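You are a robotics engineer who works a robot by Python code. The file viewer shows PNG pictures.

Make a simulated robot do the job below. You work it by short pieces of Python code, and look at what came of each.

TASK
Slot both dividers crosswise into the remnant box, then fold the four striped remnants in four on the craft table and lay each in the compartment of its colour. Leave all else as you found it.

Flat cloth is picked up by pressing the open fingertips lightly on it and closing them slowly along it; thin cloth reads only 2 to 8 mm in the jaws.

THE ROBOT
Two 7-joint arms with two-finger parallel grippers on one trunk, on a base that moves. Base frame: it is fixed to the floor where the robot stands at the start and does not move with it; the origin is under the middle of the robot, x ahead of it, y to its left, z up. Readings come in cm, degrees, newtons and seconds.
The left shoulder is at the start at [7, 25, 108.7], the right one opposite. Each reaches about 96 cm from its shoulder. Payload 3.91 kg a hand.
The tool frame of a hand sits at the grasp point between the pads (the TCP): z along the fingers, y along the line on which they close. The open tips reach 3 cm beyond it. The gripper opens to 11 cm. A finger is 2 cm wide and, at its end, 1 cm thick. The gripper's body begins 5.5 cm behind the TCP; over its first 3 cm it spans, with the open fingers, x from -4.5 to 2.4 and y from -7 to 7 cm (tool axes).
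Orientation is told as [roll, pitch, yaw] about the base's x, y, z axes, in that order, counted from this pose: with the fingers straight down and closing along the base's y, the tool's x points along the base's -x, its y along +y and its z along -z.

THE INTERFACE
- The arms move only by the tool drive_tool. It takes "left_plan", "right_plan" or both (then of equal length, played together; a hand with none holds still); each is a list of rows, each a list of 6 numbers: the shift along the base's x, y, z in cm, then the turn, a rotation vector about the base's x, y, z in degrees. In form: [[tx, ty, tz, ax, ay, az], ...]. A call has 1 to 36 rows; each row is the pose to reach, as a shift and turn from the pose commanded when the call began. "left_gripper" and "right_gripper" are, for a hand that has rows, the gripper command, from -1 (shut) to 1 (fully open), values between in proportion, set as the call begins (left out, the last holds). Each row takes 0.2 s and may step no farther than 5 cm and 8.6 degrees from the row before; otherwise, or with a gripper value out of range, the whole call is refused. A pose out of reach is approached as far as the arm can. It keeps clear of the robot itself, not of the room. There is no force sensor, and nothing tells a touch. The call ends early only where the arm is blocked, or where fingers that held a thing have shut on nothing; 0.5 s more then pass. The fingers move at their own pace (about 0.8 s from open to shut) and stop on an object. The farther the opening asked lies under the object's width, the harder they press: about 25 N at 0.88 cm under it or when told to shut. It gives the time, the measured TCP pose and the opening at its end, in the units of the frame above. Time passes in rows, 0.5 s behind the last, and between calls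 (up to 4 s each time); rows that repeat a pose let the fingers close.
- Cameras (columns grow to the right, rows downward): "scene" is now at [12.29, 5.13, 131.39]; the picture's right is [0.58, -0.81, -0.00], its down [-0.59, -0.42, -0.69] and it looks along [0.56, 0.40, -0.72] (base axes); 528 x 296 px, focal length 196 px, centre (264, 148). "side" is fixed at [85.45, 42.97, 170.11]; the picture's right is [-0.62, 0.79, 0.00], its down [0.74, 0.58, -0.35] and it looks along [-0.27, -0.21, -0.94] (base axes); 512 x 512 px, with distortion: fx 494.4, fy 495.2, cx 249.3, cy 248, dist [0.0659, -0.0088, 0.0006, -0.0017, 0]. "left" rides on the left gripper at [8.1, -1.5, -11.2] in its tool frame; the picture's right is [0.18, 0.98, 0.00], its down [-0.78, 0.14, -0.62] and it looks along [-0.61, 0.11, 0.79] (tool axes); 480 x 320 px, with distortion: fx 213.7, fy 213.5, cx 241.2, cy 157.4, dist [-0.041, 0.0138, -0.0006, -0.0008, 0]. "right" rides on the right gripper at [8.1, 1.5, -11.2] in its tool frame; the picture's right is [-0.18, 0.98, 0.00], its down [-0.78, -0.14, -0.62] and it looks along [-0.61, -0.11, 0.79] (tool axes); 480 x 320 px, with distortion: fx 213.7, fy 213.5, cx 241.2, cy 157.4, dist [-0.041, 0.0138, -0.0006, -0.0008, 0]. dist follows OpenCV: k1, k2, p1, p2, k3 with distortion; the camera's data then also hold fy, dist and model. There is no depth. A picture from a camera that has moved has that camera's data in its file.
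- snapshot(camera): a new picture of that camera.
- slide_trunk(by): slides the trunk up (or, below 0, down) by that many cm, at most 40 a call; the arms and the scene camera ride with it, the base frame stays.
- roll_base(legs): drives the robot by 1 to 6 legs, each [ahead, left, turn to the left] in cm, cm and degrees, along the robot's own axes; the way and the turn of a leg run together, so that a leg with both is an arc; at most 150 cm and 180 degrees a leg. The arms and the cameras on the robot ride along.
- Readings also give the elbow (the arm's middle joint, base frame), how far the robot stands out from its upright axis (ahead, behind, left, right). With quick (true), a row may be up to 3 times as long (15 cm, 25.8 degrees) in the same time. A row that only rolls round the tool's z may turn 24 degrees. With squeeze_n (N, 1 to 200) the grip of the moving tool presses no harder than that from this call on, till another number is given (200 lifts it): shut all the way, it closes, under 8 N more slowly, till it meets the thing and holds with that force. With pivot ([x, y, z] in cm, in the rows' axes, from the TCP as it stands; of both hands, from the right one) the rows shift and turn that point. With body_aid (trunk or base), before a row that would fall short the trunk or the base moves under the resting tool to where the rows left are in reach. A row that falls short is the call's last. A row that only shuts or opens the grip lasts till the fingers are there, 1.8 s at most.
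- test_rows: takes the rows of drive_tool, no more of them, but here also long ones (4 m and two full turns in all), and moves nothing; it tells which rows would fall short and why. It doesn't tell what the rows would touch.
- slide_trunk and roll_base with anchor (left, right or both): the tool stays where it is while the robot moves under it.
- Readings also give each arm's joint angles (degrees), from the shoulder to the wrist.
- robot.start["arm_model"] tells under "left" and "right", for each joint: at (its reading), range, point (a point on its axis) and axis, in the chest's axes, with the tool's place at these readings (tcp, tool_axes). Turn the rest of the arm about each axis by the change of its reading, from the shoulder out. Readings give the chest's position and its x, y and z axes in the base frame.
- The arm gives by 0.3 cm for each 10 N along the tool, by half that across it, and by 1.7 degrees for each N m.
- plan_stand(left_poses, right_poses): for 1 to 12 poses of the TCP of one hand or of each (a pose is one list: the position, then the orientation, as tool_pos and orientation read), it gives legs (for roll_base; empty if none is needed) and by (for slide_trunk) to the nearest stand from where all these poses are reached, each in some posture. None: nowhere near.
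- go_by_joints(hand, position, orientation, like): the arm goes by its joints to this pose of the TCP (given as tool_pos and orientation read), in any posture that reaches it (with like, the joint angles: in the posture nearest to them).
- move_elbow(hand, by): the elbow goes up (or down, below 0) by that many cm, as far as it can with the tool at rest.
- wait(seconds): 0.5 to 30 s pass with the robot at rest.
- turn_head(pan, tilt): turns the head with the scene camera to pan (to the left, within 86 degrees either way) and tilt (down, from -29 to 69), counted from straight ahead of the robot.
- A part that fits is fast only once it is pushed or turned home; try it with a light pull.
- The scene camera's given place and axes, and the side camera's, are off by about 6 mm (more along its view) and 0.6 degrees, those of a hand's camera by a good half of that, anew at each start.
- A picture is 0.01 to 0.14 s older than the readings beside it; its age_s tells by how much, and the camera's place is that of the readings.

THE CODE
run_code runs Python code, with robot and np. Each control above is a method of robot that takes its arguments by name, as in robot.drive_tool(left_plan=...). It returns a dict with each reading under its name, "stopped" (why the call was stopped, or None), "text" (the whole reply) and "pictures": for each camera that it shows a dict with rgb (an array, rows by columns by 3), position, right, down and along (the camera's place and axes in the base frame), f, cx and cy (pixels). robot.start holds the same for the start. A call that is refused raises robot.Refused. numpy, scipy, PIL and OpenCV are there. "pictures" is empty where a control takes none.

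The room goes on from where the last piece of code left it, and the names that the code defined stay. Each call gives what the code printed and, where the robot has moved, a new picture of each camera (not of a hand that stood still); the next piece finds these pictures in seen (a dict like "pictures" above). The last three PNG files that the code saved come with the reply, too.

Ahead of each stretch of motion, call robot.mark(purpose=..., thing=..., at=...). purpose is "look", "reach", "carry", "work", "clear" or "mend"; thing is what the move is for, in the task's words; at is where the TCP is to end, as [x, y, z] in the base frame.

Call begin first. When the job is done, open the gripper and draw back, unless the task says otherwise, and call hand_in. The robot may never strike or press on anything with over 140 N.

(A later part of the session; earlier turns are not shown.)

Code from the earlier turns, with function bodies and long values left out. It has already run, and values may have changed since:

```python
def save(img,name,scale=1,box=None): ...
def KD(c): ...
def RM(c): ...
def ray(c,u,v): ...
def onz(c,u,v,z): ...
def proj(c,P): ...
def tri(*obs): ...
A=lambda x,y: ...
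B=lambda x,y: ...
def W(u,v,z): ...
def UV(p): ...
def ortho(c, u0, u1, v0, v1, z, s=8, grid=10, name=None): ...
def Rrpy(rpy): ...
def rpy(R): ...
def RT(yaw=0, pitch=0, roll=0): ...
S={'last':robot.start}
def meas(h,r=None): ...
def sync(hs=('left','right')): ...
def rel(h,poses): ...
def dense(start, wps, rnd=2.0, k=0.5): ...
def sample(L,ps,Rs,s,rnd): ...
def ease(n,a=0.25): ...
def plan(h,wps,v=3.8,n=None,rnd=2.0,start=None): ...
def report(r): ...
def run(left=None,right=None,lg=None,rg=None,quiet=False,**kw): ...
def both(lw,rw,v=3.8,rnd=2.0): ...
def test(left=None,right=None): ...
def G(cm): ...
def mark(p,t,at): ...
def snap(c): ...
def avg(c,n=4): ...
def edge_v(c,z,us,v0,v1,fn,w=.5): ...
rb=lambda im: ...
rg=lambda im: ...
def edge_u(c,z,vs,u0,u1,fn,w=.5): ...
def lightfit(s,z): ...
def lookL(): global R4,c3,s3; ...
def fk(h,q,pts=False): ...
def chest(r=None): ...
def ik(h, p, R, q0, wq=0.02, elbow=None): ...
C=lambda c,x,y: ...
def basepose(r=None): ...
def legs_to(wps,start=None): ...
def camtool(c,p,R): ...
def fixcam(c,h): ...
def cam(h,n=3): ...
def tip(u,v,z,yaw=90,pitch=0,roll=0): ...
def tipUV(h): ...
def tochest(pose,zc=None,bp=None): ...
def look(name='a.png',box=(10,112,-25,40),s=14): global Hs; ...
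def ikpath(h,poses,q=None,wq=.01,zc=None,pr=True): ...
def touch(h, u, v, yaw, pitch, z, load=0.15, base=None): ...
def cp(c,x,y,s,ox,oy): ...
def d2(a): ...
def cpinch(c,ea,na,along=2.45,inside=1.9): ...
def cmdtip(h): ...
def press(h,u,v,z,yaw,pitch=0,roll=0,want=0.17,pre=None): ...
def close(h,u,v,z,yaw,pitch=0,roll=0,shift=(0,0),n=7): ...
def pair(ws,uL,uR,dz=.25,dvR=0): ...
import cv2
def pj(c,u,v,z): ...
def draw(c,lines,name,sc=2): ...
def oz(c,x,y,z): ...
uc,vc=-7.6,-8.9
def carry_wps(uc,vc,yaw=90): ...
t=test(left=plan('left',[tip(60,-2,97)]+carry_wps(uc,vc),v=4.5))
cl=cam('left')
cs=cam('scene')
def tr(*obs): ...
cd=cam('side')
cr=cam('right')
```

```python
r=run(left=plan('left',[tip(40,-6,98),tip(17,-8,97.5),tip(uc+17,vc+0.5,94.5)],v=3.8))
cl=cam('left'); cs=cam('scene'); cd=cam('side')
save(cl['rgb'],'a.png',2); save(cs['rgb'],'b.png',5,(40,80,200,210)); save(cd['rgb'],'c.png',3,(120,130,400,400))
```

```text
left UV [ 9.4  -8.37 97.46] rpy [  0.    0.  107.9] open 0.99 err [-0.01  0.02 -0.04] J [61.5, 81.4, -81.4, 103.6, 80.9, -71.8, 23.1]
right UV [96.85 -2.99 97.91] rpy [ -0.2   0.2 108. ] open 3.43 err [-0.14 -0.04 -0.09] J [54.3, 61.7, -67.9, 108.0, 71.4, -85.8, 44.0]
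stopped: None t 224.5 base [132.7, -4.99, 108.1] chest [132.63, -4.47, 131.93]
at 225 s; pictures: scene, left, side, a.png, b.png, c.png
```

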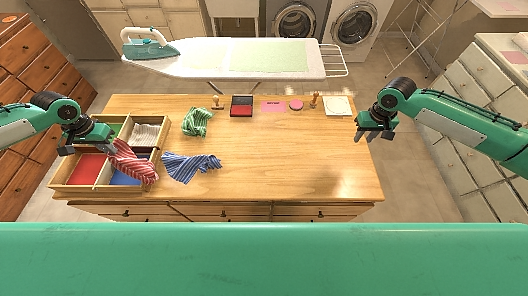

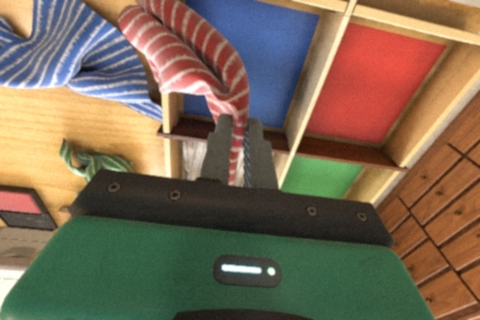

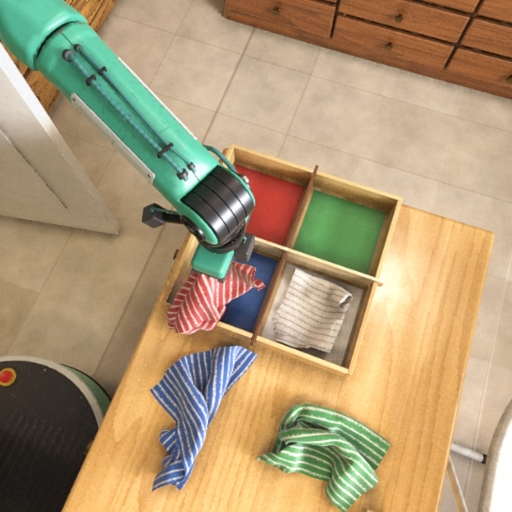

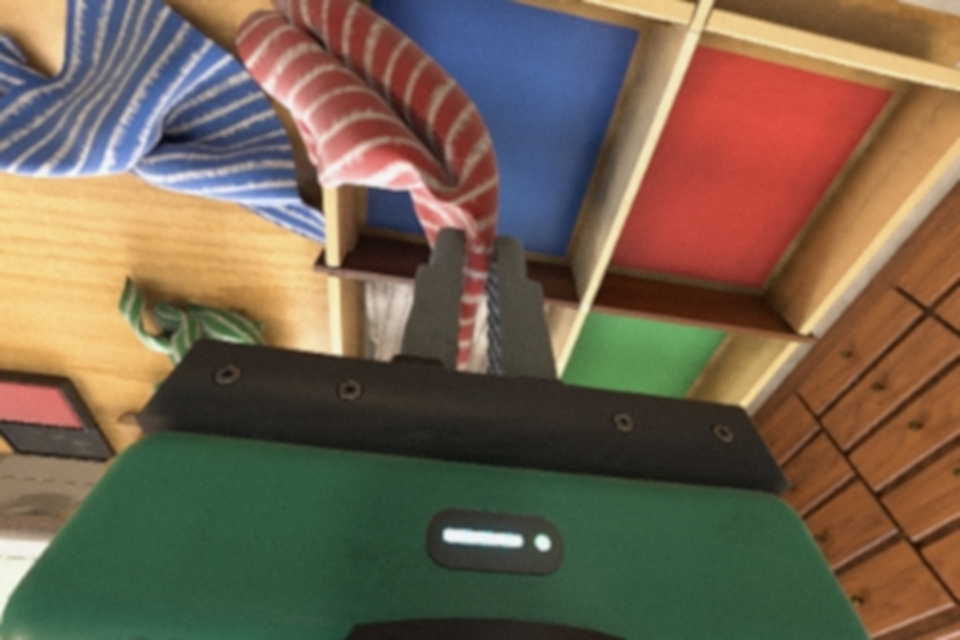

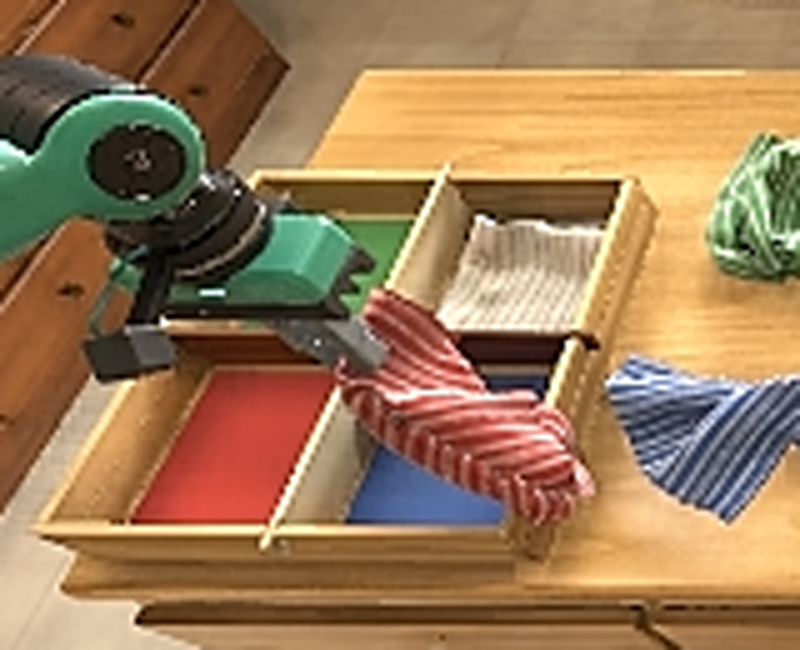

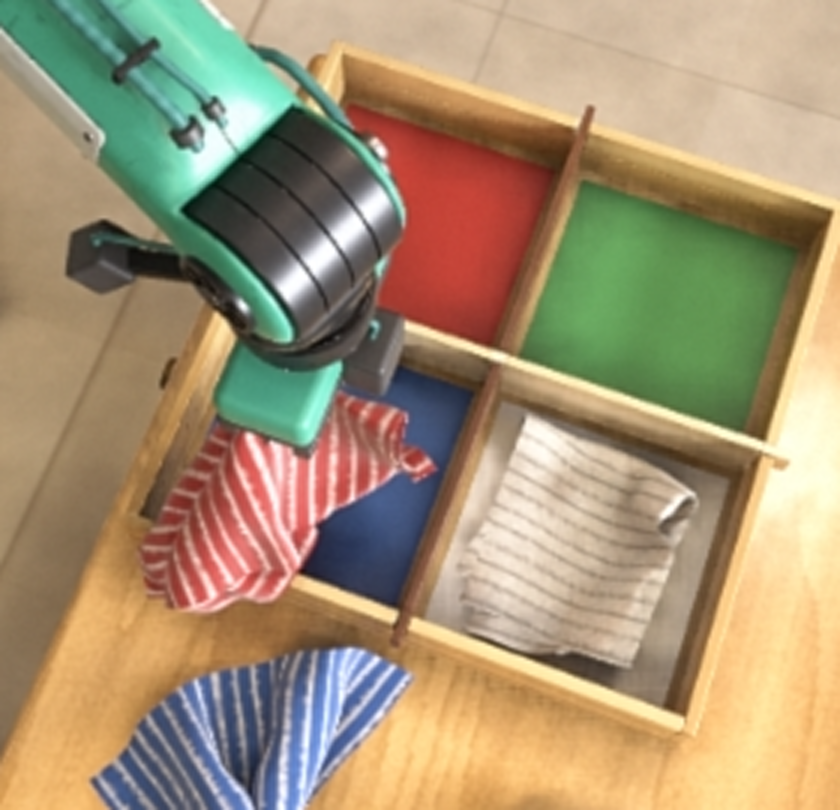

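```python
cd=cam('side',6); cl=cam('left',6); cs=cam('scene',6)
save(cd['rgb'],'a.png',8,(160,250,275,345)); save(cl['rgb'],'b.png',5,(100,0,290,190)); save(cs['rgb'],'c.png',14,(100,130,170,192))
```

```text
at 225 s; pictures: a.png, b.png, c.png
```

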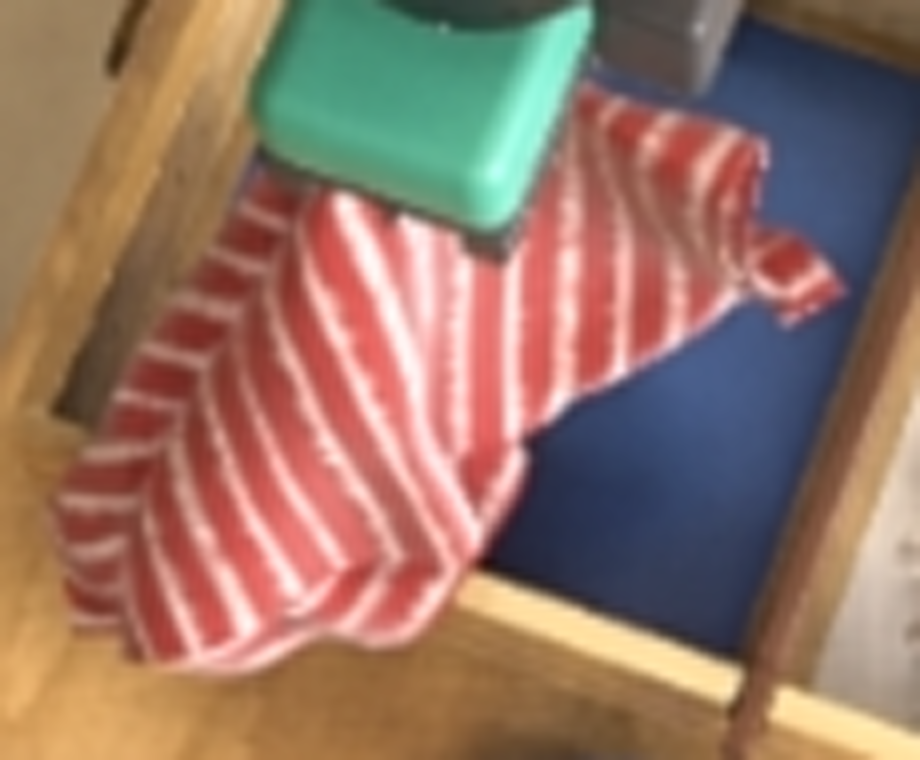

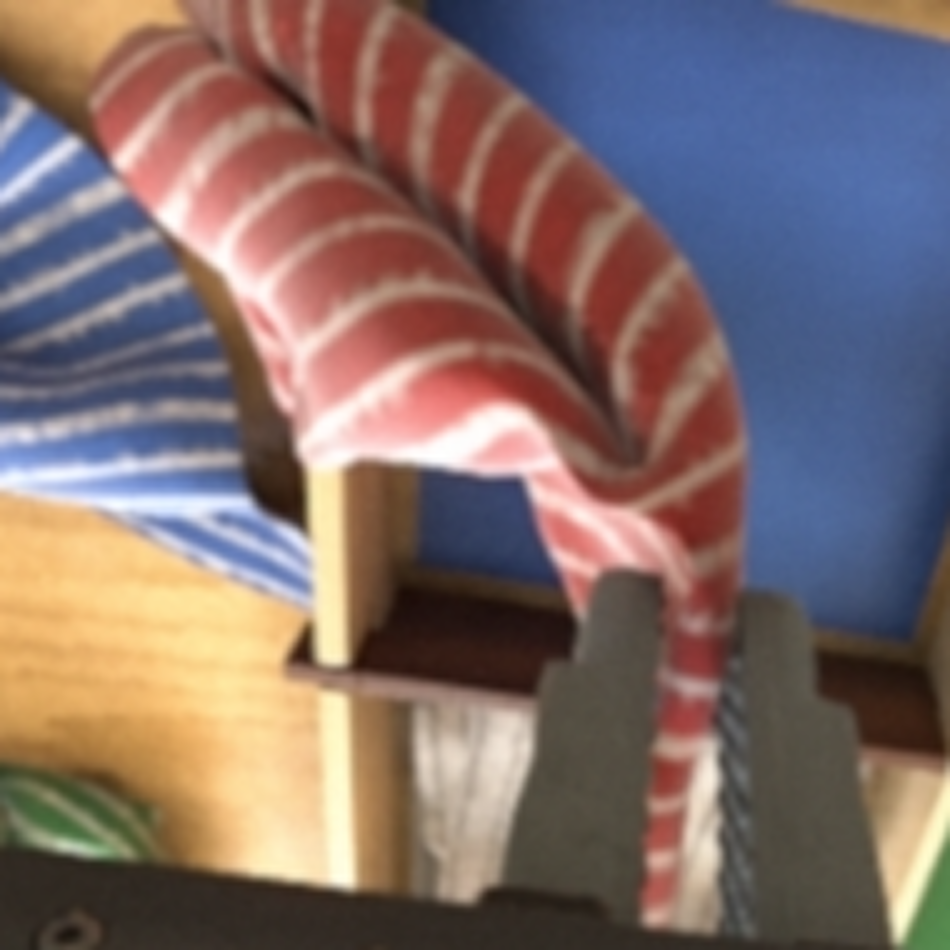

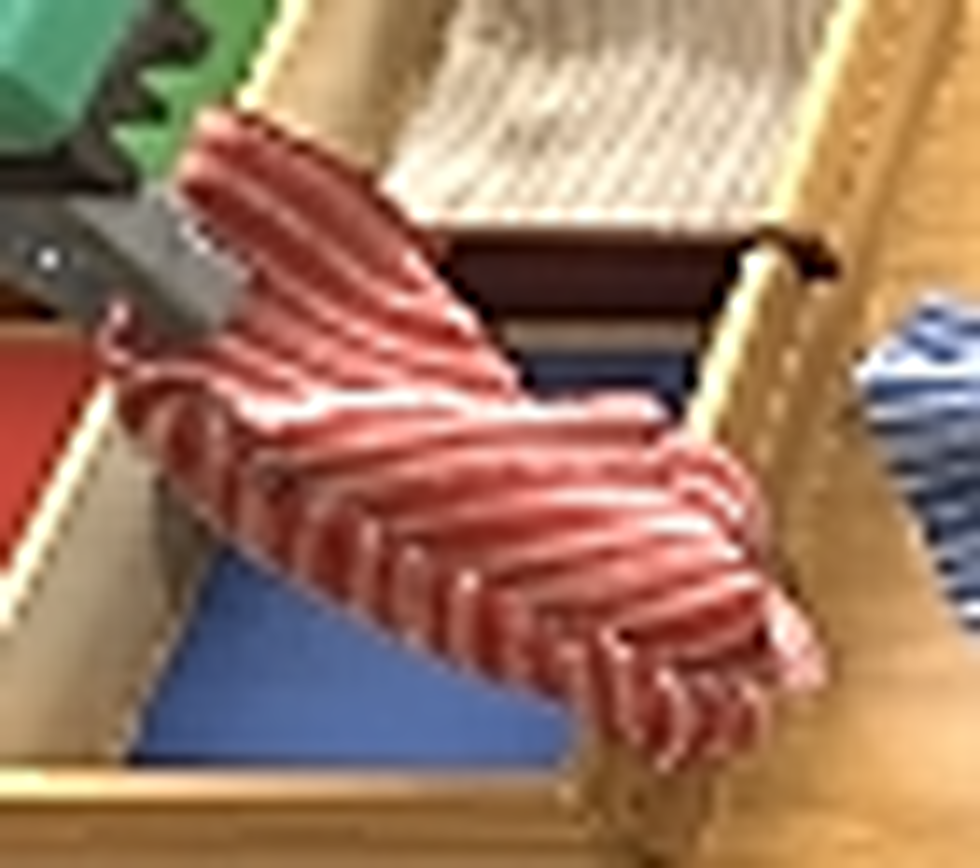

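```python
mark('mend','red remnant',W(63,-11,106))
p=plan('left',[tip(14,-9,101),tip(24,-9.5,105),tip(50,-11,104.5),tip(63,-11.5,102.5)],v=3.8)
t=test(left=p); print(t['text'][:200])
if 'every row' in t['text']:
    r=run(left=p)
    cl=cam('left'); cs=cam('scene'); cr=cam('right')
    save(cl['rgb'],'a.png',2); save(cs['rgb'],'b.png',6,(200,80,340,200)); save(cr['rgb'],'c.png',2)
```

```text
every row is in reach
every row is in reach
left UV [ 63.03 -11.47 105.59] rpy [  0.   -0.1 107.8] open 0.99 err [0.02 0.04 0.09] J [74.0, 18.4, -85.0, 113.7, 75.7, -95.7, 93.6]
right UV [97.   -2.99 97.85] rpy [ -0.1   0.2 108. ] open 3.43 err [-0.    0.01 -0.15] J [54.3, 61.8, -67.9, 108.2, 71.4, -85.8, 44.1]
stopped: None t 229.5 base [132.7, -4.99, 108.1] chest [132.82, -4.3, 131.9]
at 230 s; pictures: scene, left, side, a.png, b.png, c.png
```

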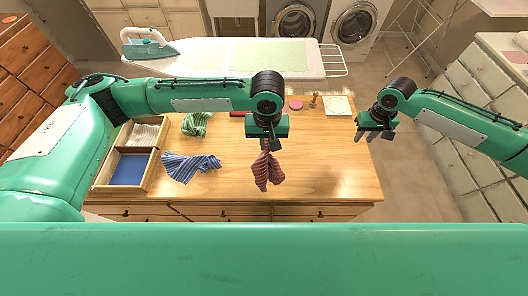

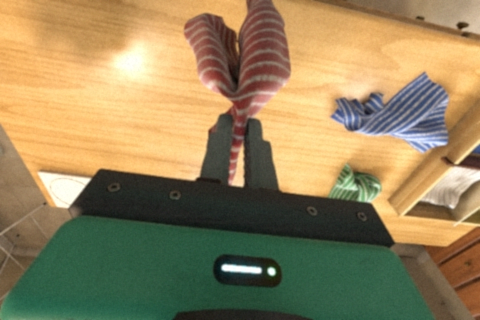

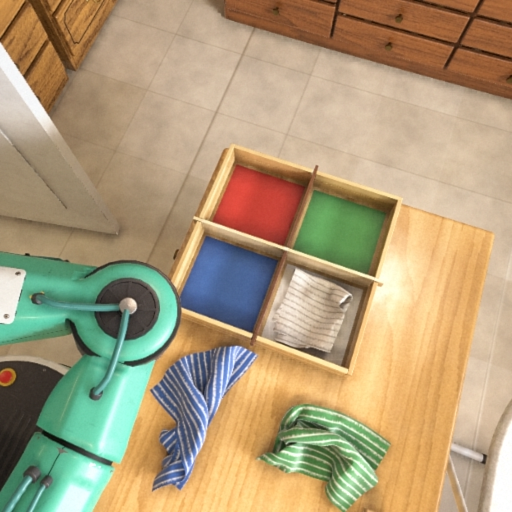

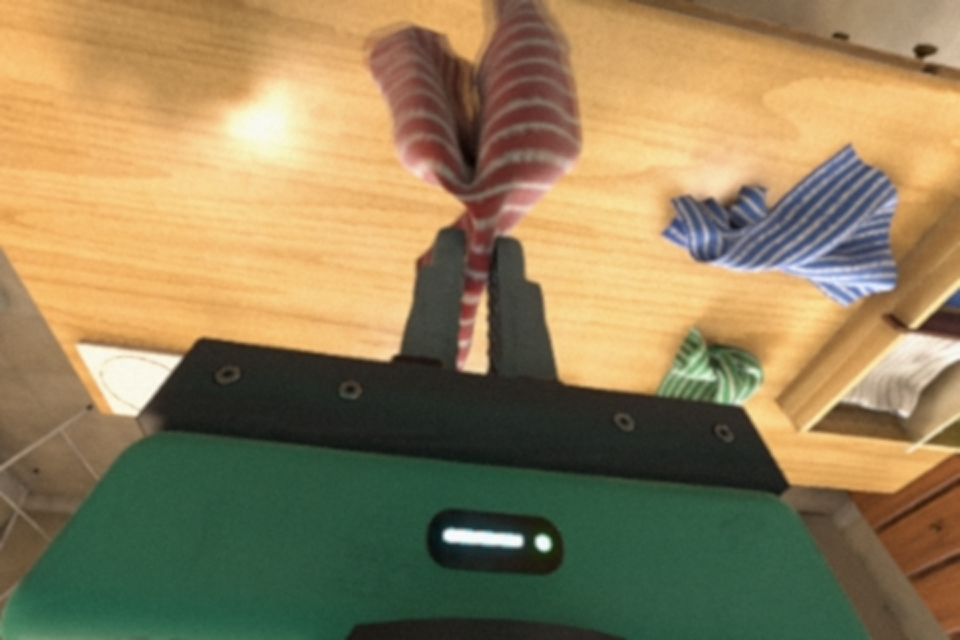

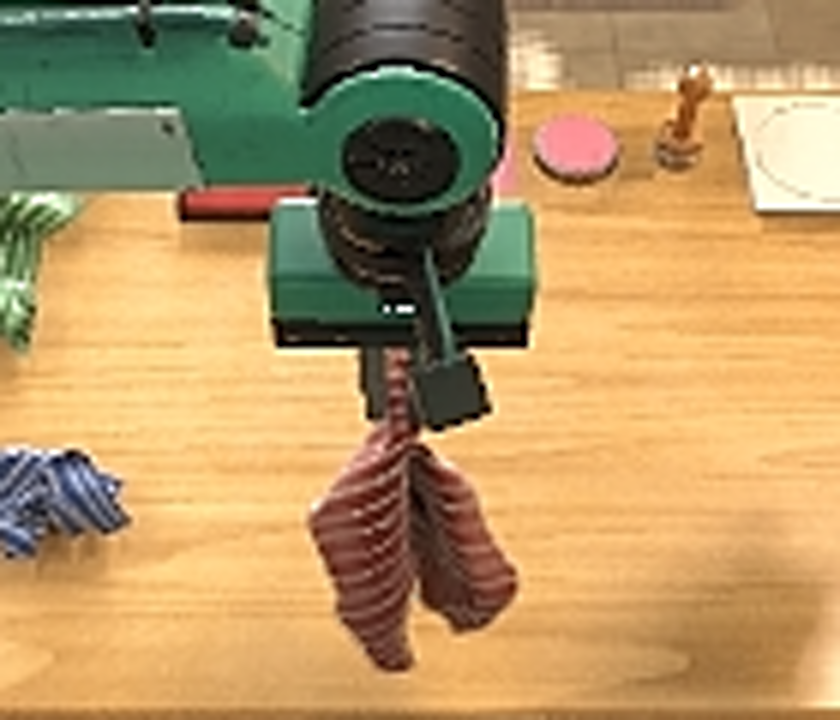

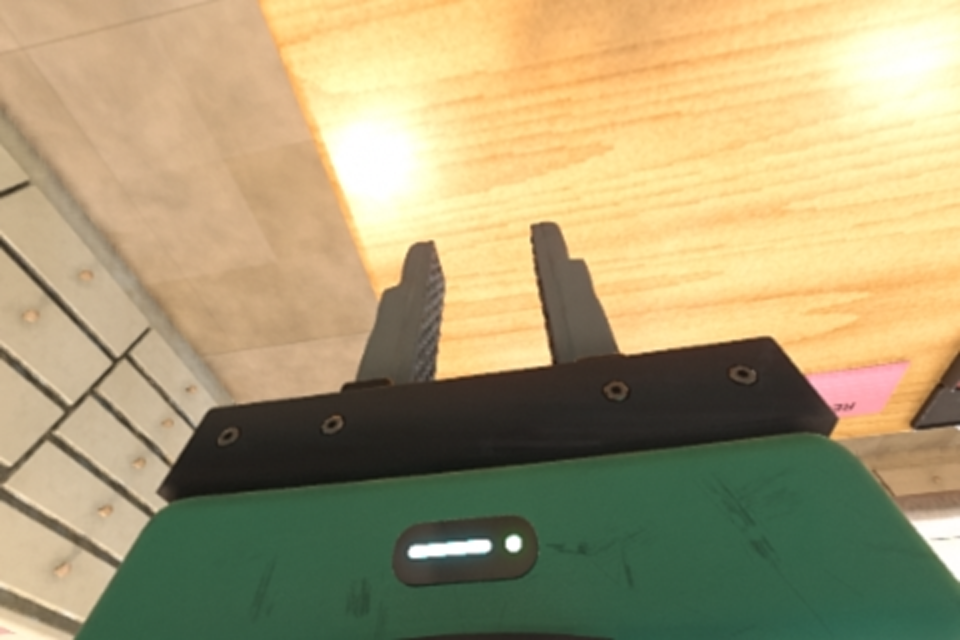

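```python
mark('mend','red remnant',W(63,6,85))
p=plan('left',[tip(63,-9.5,98),tip(63,-4,91,90,5),tip(63,2,85.5,90,10),tip(63,6,82.3,90,10)],v=2.6)
r=run(left=p)
cl=cam('left'); cs=cam('scene'); cr=cam('right')
save(cl['rgb'],'a.png',2); ortho(cs,45,85,-20,20,80.3,20,5,'b.png'); ortho(cl,45,85,-20,20,80.3,20,5,'c.png')
```

```text
left UV [62.99  6.57 85.28] rpy [  0.   10.1 107.8] open 0.99 err [-0.02  0.04  0.03] J [63.5, 5.4, -88.1, 57.7, 75.8, -81.5, 52.7]
right UV [97.   -2.98 97.85] rpy [ -0.1   0.2 108. ] open 3.43 err [-0.    0.02 -0.15] J [54.3, 61.8, -67.9, 108.4, 71.4, -85.8, 44.2]
stopped: None t 233.5 base [132.7, -4.99, 108.1] chest [132.83, -4.25, 131.91]
at 234 s; pictures: scene, left, side, a.png, b.png, c.png
```

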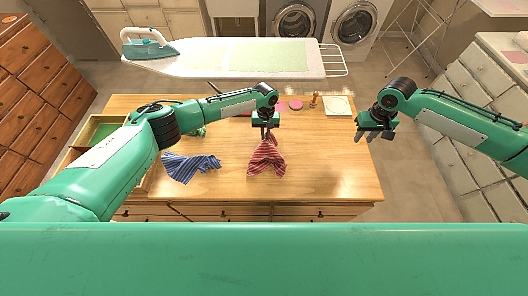

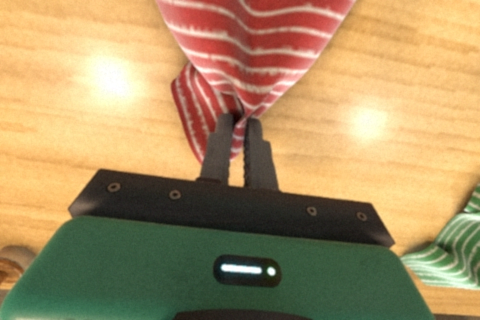

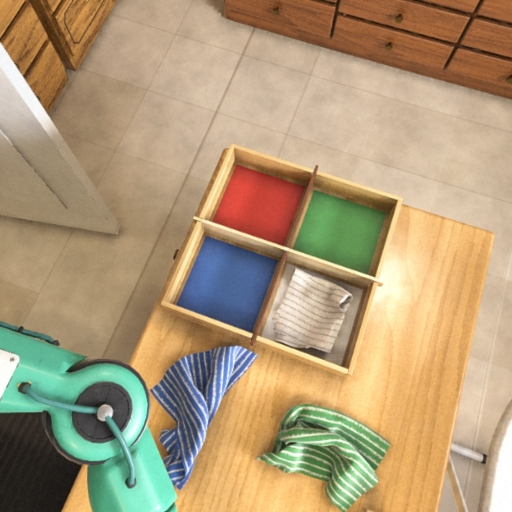

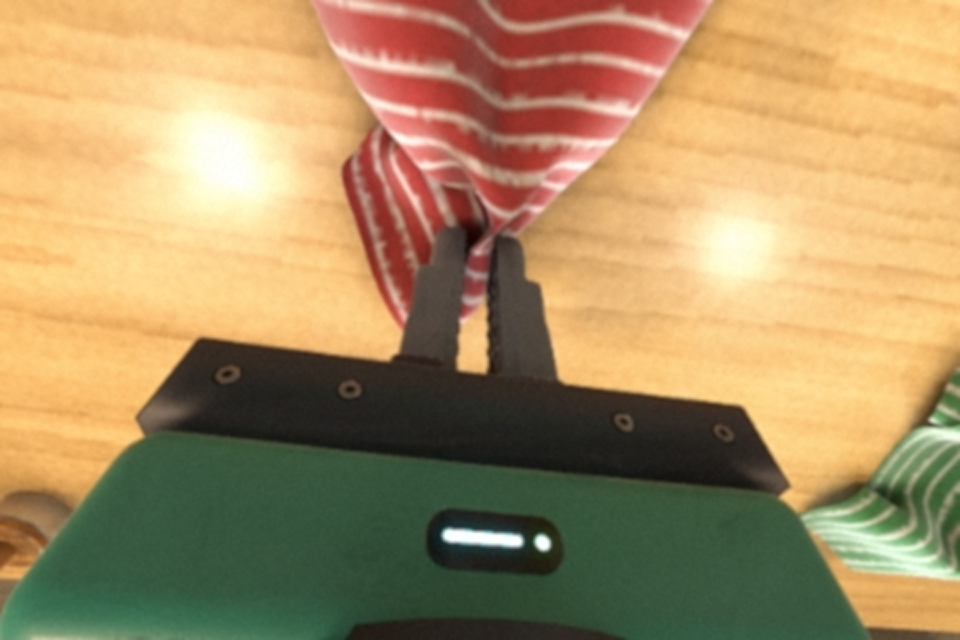

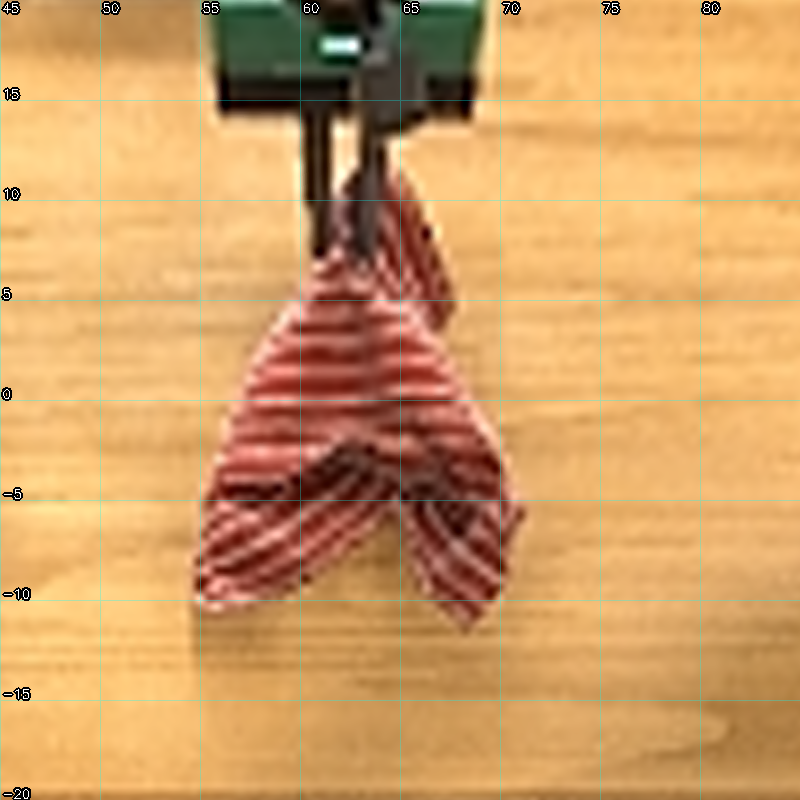

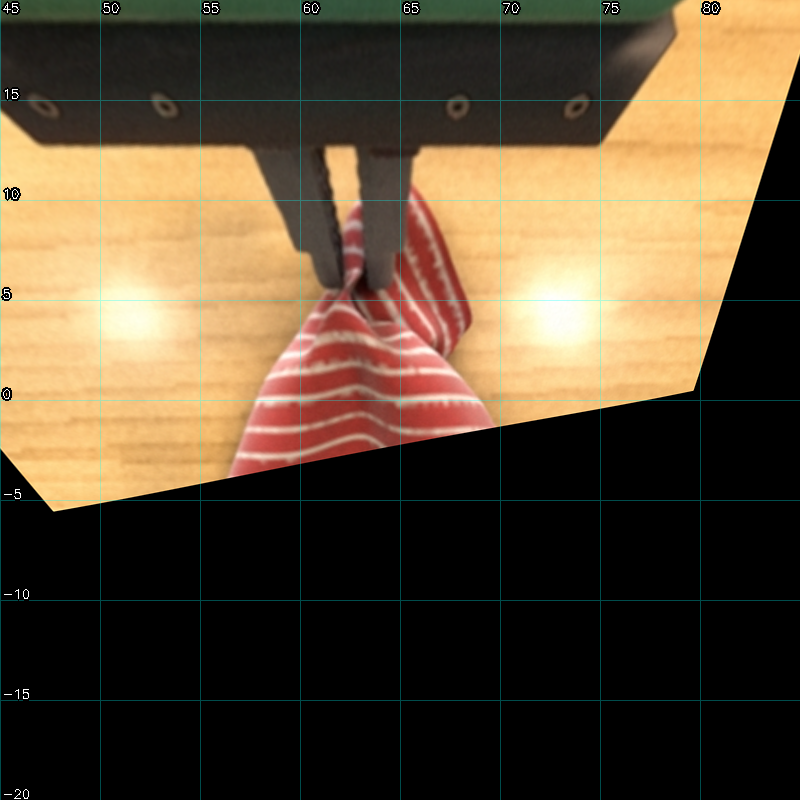

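```python
mark('mend','red remnant',W(54,-7,94))
r=run(left=plan('left',[tip(63,6,82.3,90,10)],n=2),lg=G(3.5),quiet=True)
l,rr=both([tip(62.5,6,87,90,10),tip(58,1,91,90,10),tip(53.5,-6,91,90,10)],[tip(90,-4,93,90,3),tip(81,-5,92,90,7),tip(73,-6,91,90,10)],v=3.8)
t=test(left=l,right=rr); print(t['text'][:200])
if t['text'].count('every row')>=1:
    r=run(left=l,right=rr,rg=G(3.5))
    cl=cam('left'); cs=cam('scene'); cr=cam('right')
    ortho(cl,47,79,-17,15,80.3,28,2,'a.png'); ortho(cr,47,79,-17,15,80.3,28,2,'b.png'); ortho(cs,47,79,-17,15,80.3,28,2,'c.png')
```

```text
every row is in reach
every row is in reach
left UV [53.38 -5.44 94.  ] rpy [  0.   10.  107.8] open 3.5 err [-0.12  0.    0.05] J [66.2, 29.0, -88.2, 100.3, 77.0, -87.3, 71.0]
right UV [73.   -5.45 93.9 ] rpy [  0.   10.  107.9] open 3.43 err [-0.01  0.03 -0.05] J [55.3, 31.8, -74.4, 102.3, 69.8, -96.0, 66.8]
stopped: None t 237.2 base [132.7, -5.0, 108.1] chest [132.66, -4.3, 131.9]
at 237 s; pictures: scene, right, left, side, a.png, b.png, c.png
```

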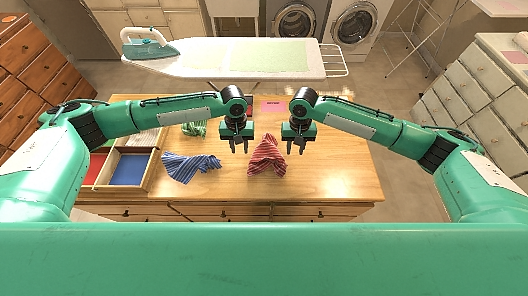

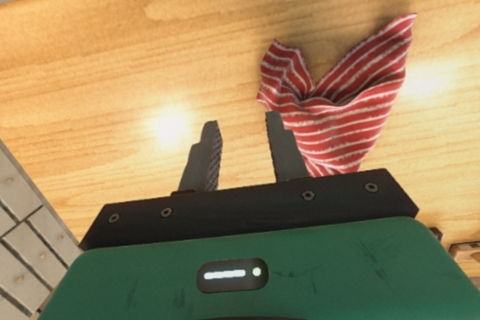

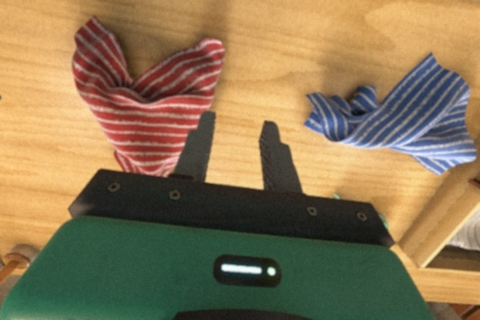

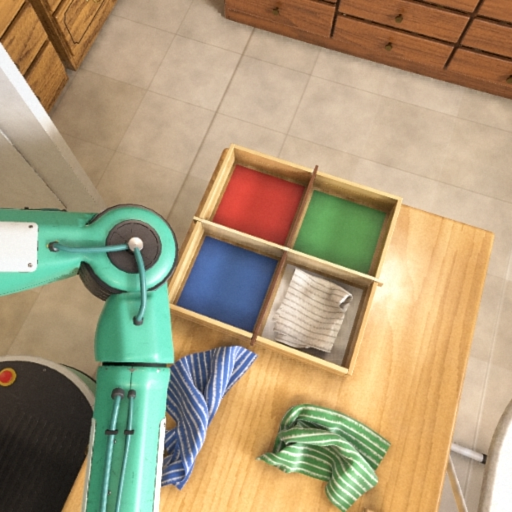

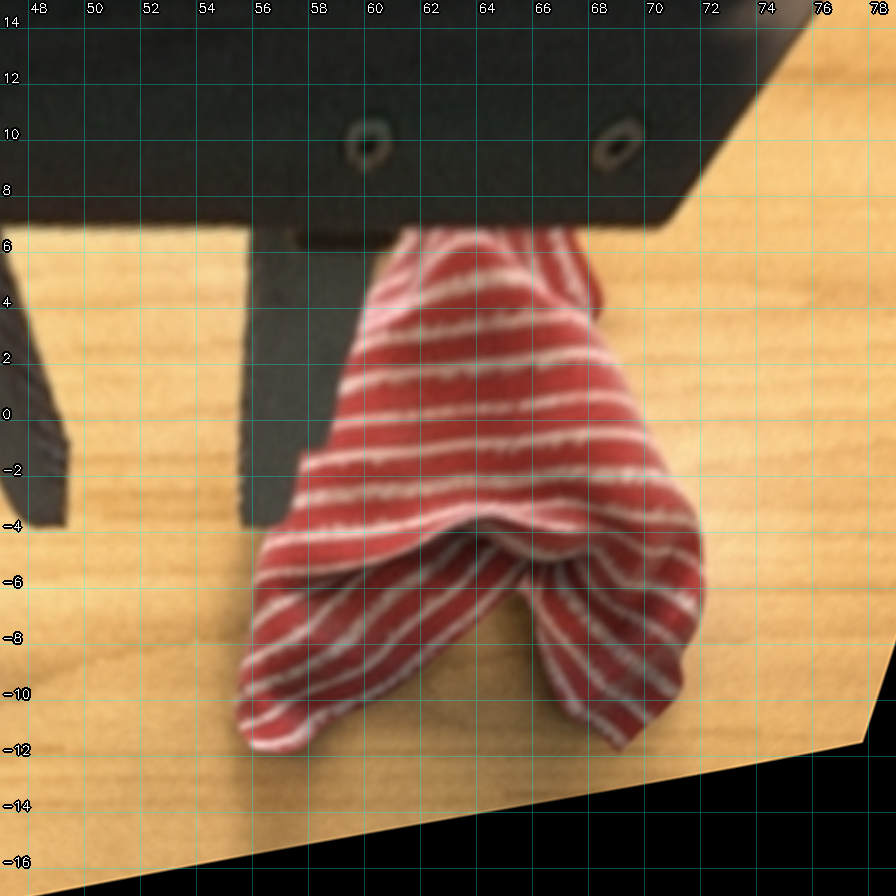

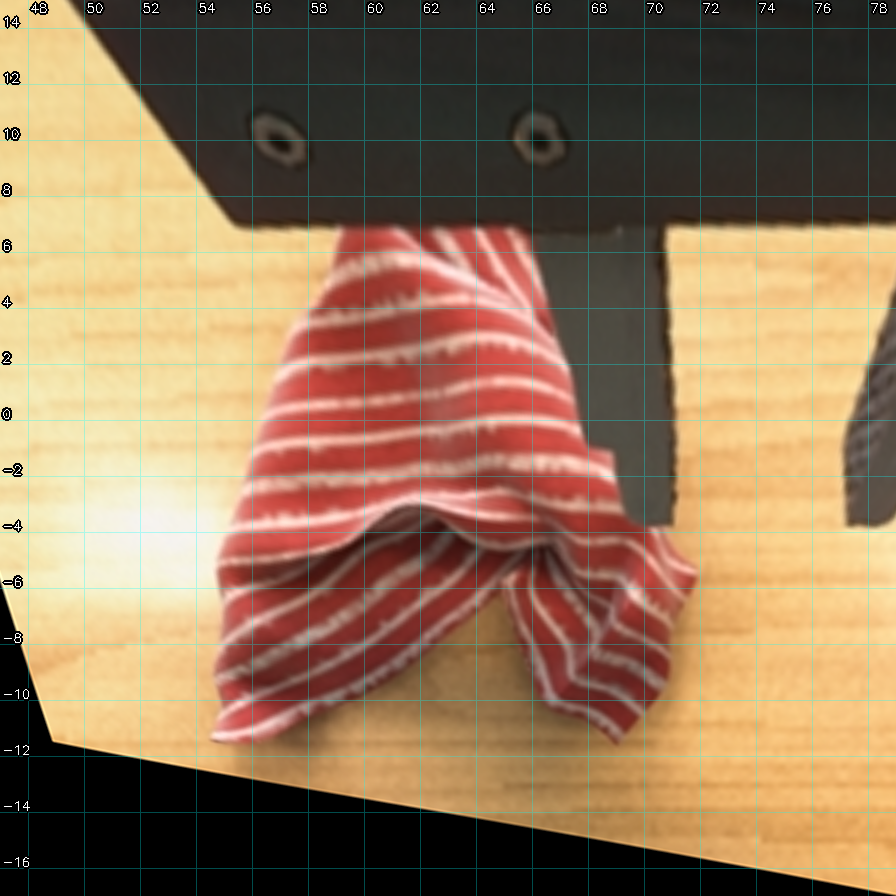

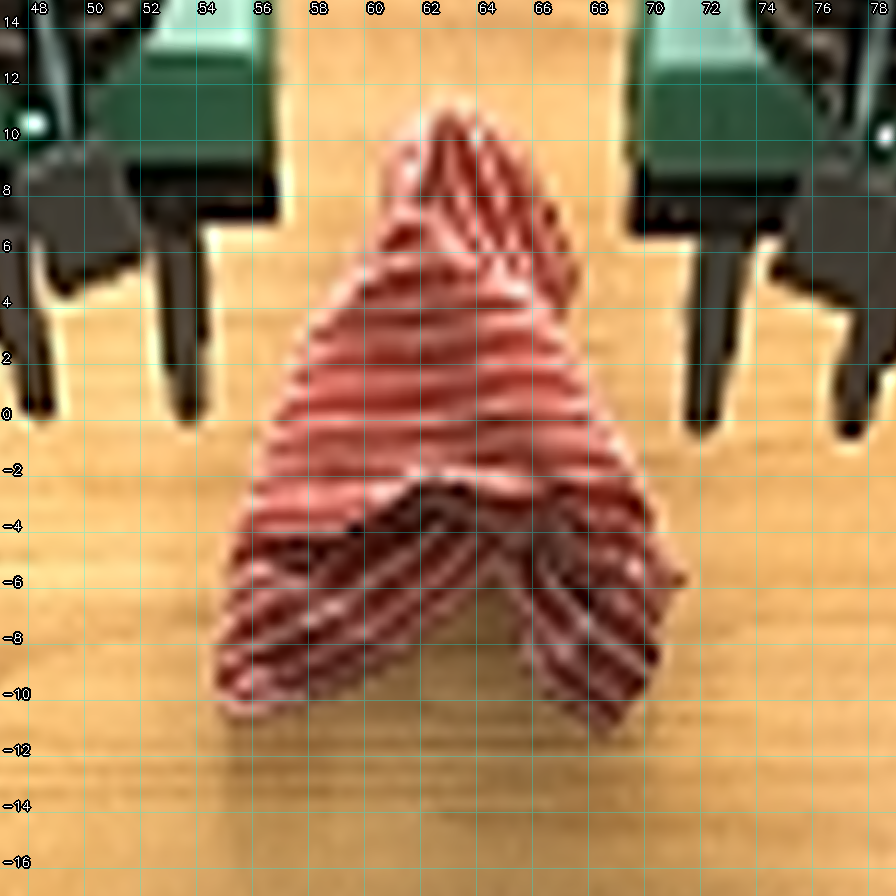

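```python
cl=cam('left',6); cr=cam('right',6)
def zoomrot(c,box,s,name):
    im=np.ascontiguousarray(c['rgb']).astype(np.uint8)[box[1]:box[3],box[0]:box[2]][::-1,::-1]
    im=cv2.resize(np.ascontiguousarray(im),None,fx=s,fy=s,interpolation=cv2.INTER_LANCZOS4)
    from PIL import Image
    Image.fromarray(im).save(name)
zoomrot(cl,(60,5,240,130),6,'a.png'); zoomrot(cr,(245,0,425,130),6,'b.png')
```

```text
at 237 s; pictures: a.png, b.png
```

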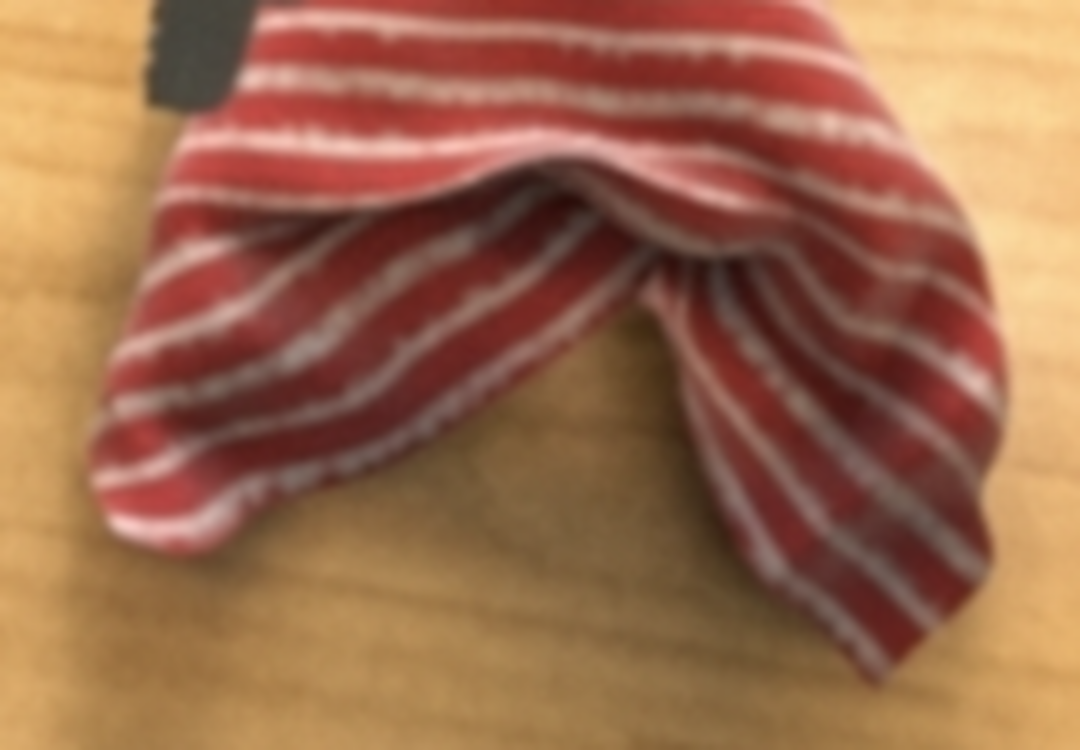

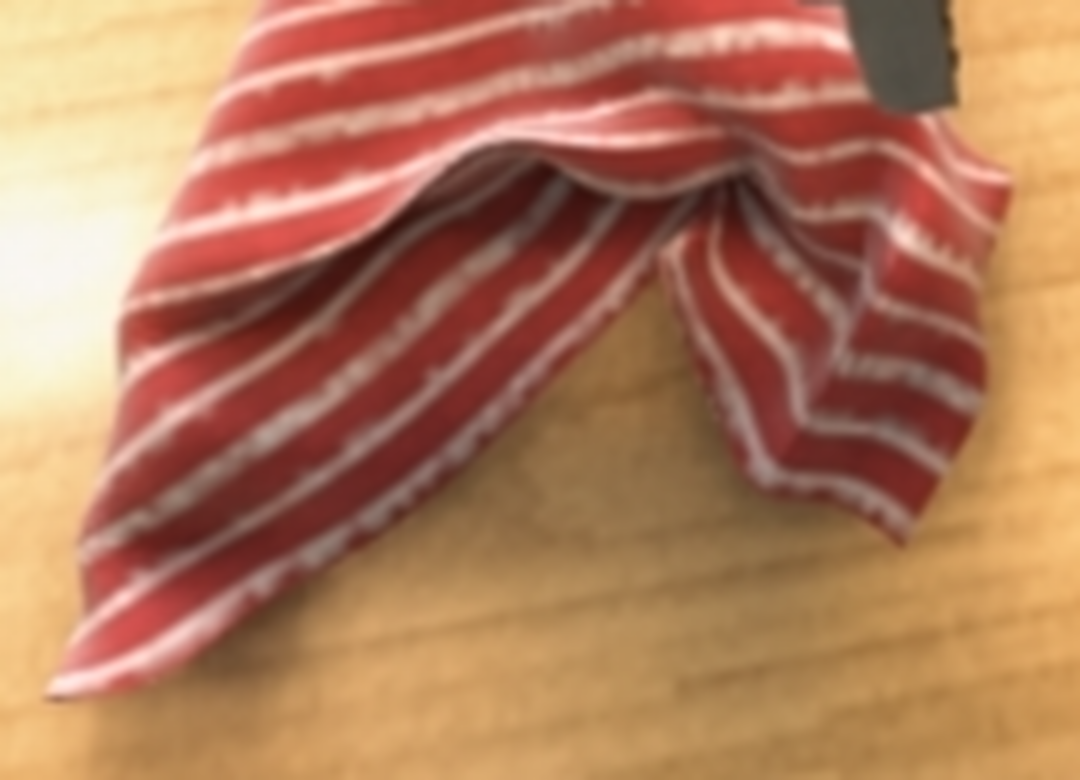

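```python
print(cpinch((69.1,-11.55),148,55))
uR,vR=68.1,-8.75
mark('mend','red remnant',W(uR,vR,83.3))
l,rr=both([tip(47,-7,91,90,10)],[tip(70,-8.2,85.5,68,12),tip(uR,vR,81.6,58,13)],v=2.8)
t=test(left=l,right=rr); print(t['text'][:200])
r=run(left=l,right=rr)
cr=cam('right'); zoomrot(cr,(150,20,350,190),5,'a.png')
```

```text
(np.float64(68.11207739348374), np.float64(-8.695308918479563))
every row is in reach
every row is in reach
left UV [46.94 -6.47 94.01] rpy [ -0.1  10.  107.8] open 3.5 err [-0.06 -0.01  0.06] J [65.2, 38.0, -87.6, 105.3, 76.8, -86.5, 67.1]
right UV [68.45 -8.17 84.43] rpy [-0.1 13.1 75.7] open 3.43 err [-0.01  0.01 -0.09] J [44.1, 27.0, -73.3, 95.9, 62.4, -86.0, 95.3]
stopped: None t 239.7 base [132.7, -4.99, 108.1] chest [132.62, -4.35, 131.95]
at 240 s; pictures: scene, right, left, side, a.png
```

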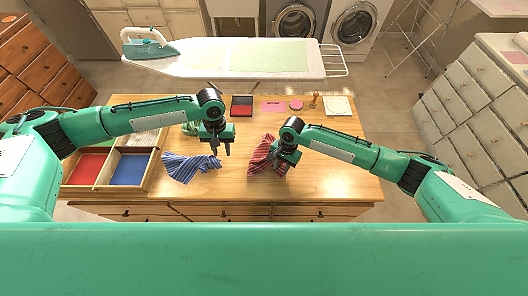

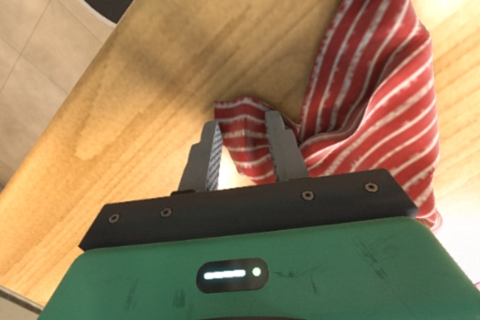

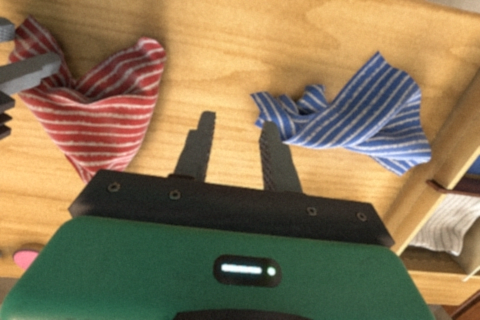

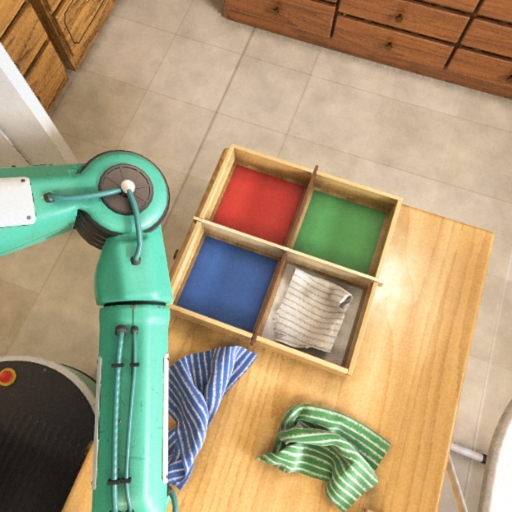

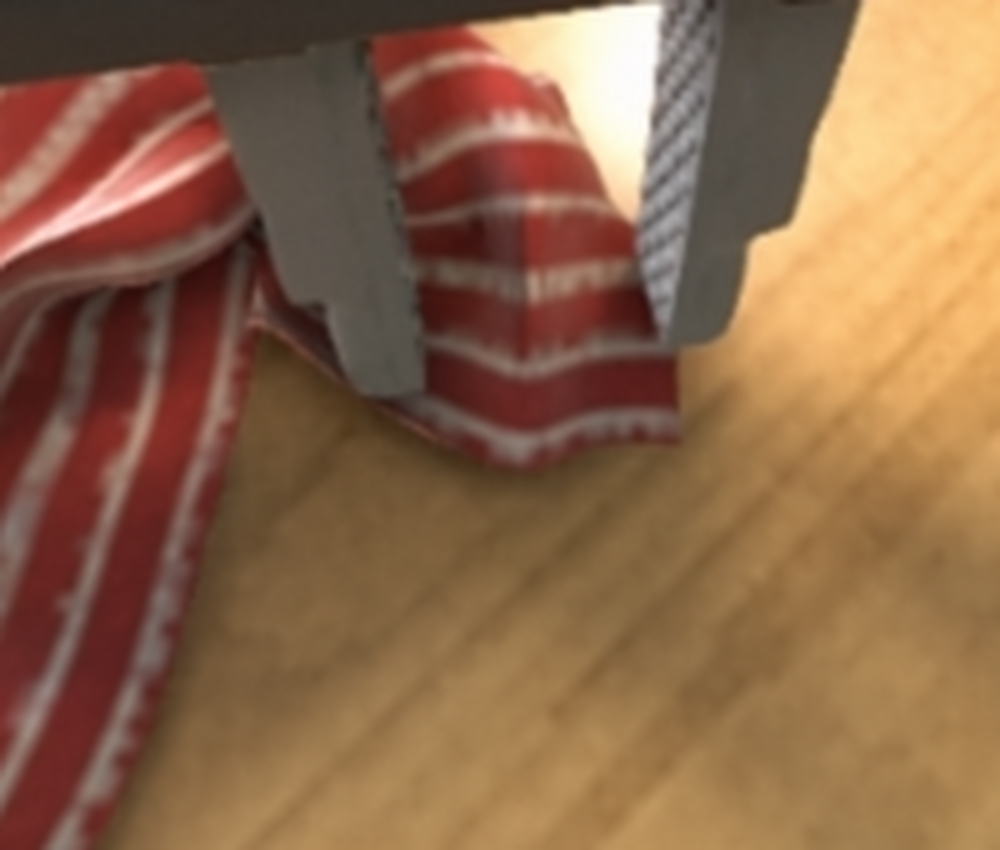

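```python
z=press('right',uR,vR,80.3,58,13,0,want=0.17); print(z,tipUV('right'))
close('right',uR,vR,z,58,13,0)
cr=cam('right'); zoomrot(cr,(150,20,350,190),4,'a.png')
```

```text
right give 0.34 tip [68.03 -8.72 80.52] cmd z 80.47
80.4668898056443 [68.03 -8.72 80.52]
right opening 0.86 0.24
at 243 s; pictures: scene, right, side, a.png
```

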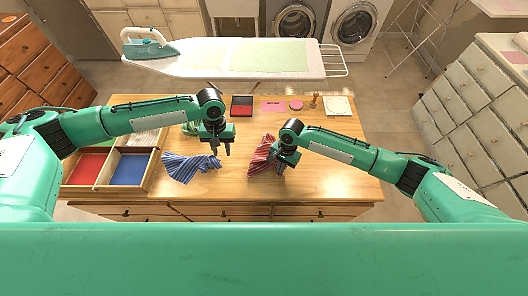

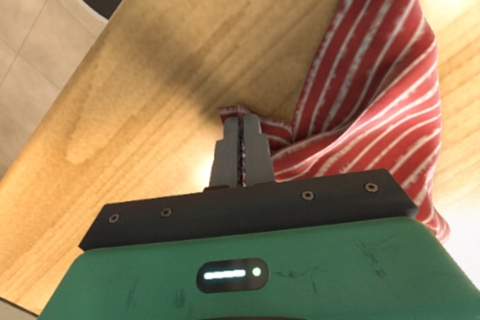

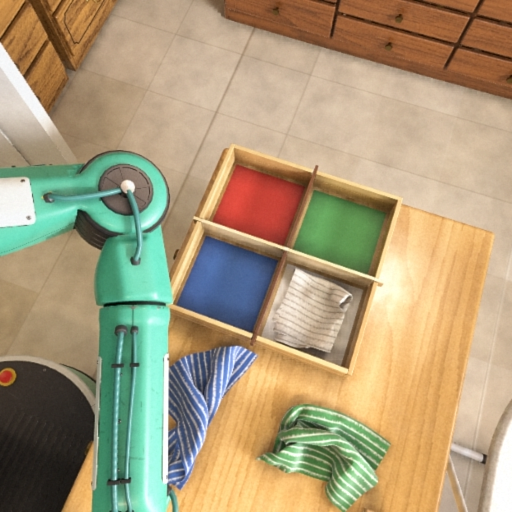

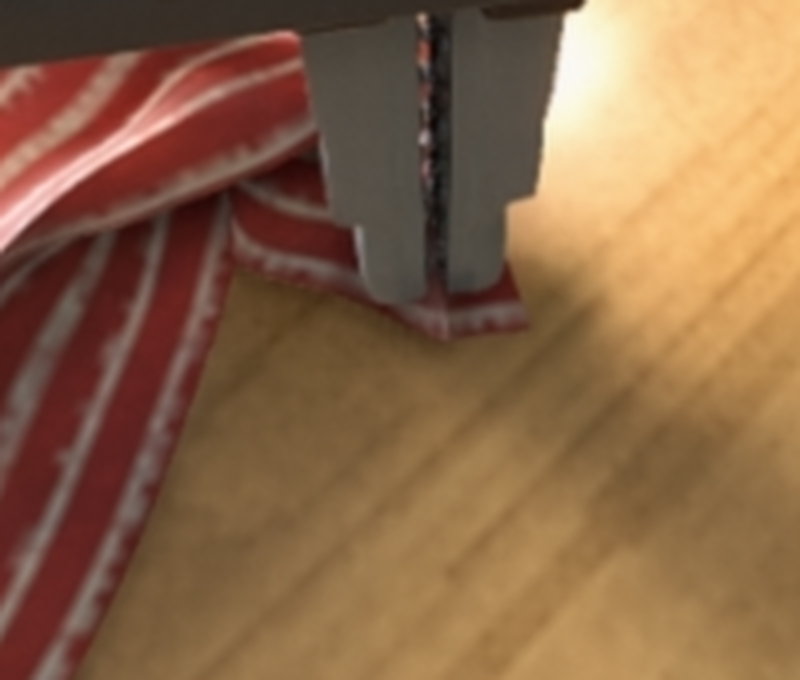

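```python
mark('mend','red remnant',W(84,-9,86))
l,rr=both([tip(50,-7,91,90,10),tip(59,-8,89,90,10)],[tip(69.5,-9,82.3,62,13),tip(76,-9.5,83,80,13),tip(84,-9.5,83,90,13)],v=2.6)
t=test(left=l,right=rr); print(t['text'][:200])
r=run(left=l,right=rr)
cl=cam('left'); cs=cam('scene'); cr=cam('right')
ortho(cl,52,90,-17,13,80.3,26,2,'a.png'); ortho(cr,52,90,-17,13,80.3,26,2,'b.png'); ortho(cs,52,90,-17,13,80.3,26,2,'c.png')
```

```text
every row is in reach
every row is in reach
left UV [59.   -7.4  92.01] rpy [  0.   10.  107.8] open 3.5 err [-0.02  0.08  0.06] J [63.8, 22.0, -89.2, 97.9, 74.2, -86.8, 75.9]
right UV [84.03 -8.84 85.82] rpy [ -0.1  13.1 107.8] open 0.24 err [ 0.03 -0.01 -0.1 ] J [48.0, 44.7, -77.0, 102.3, 68.5, -86.6, 56.2]
stopped: None t 245.3 base [132.7, -4.99, 108.1] chest [132.73, -4.3, 131.96]
at 245 s; pictures: scene, right, left, side, a.png, b.png, c.png
```

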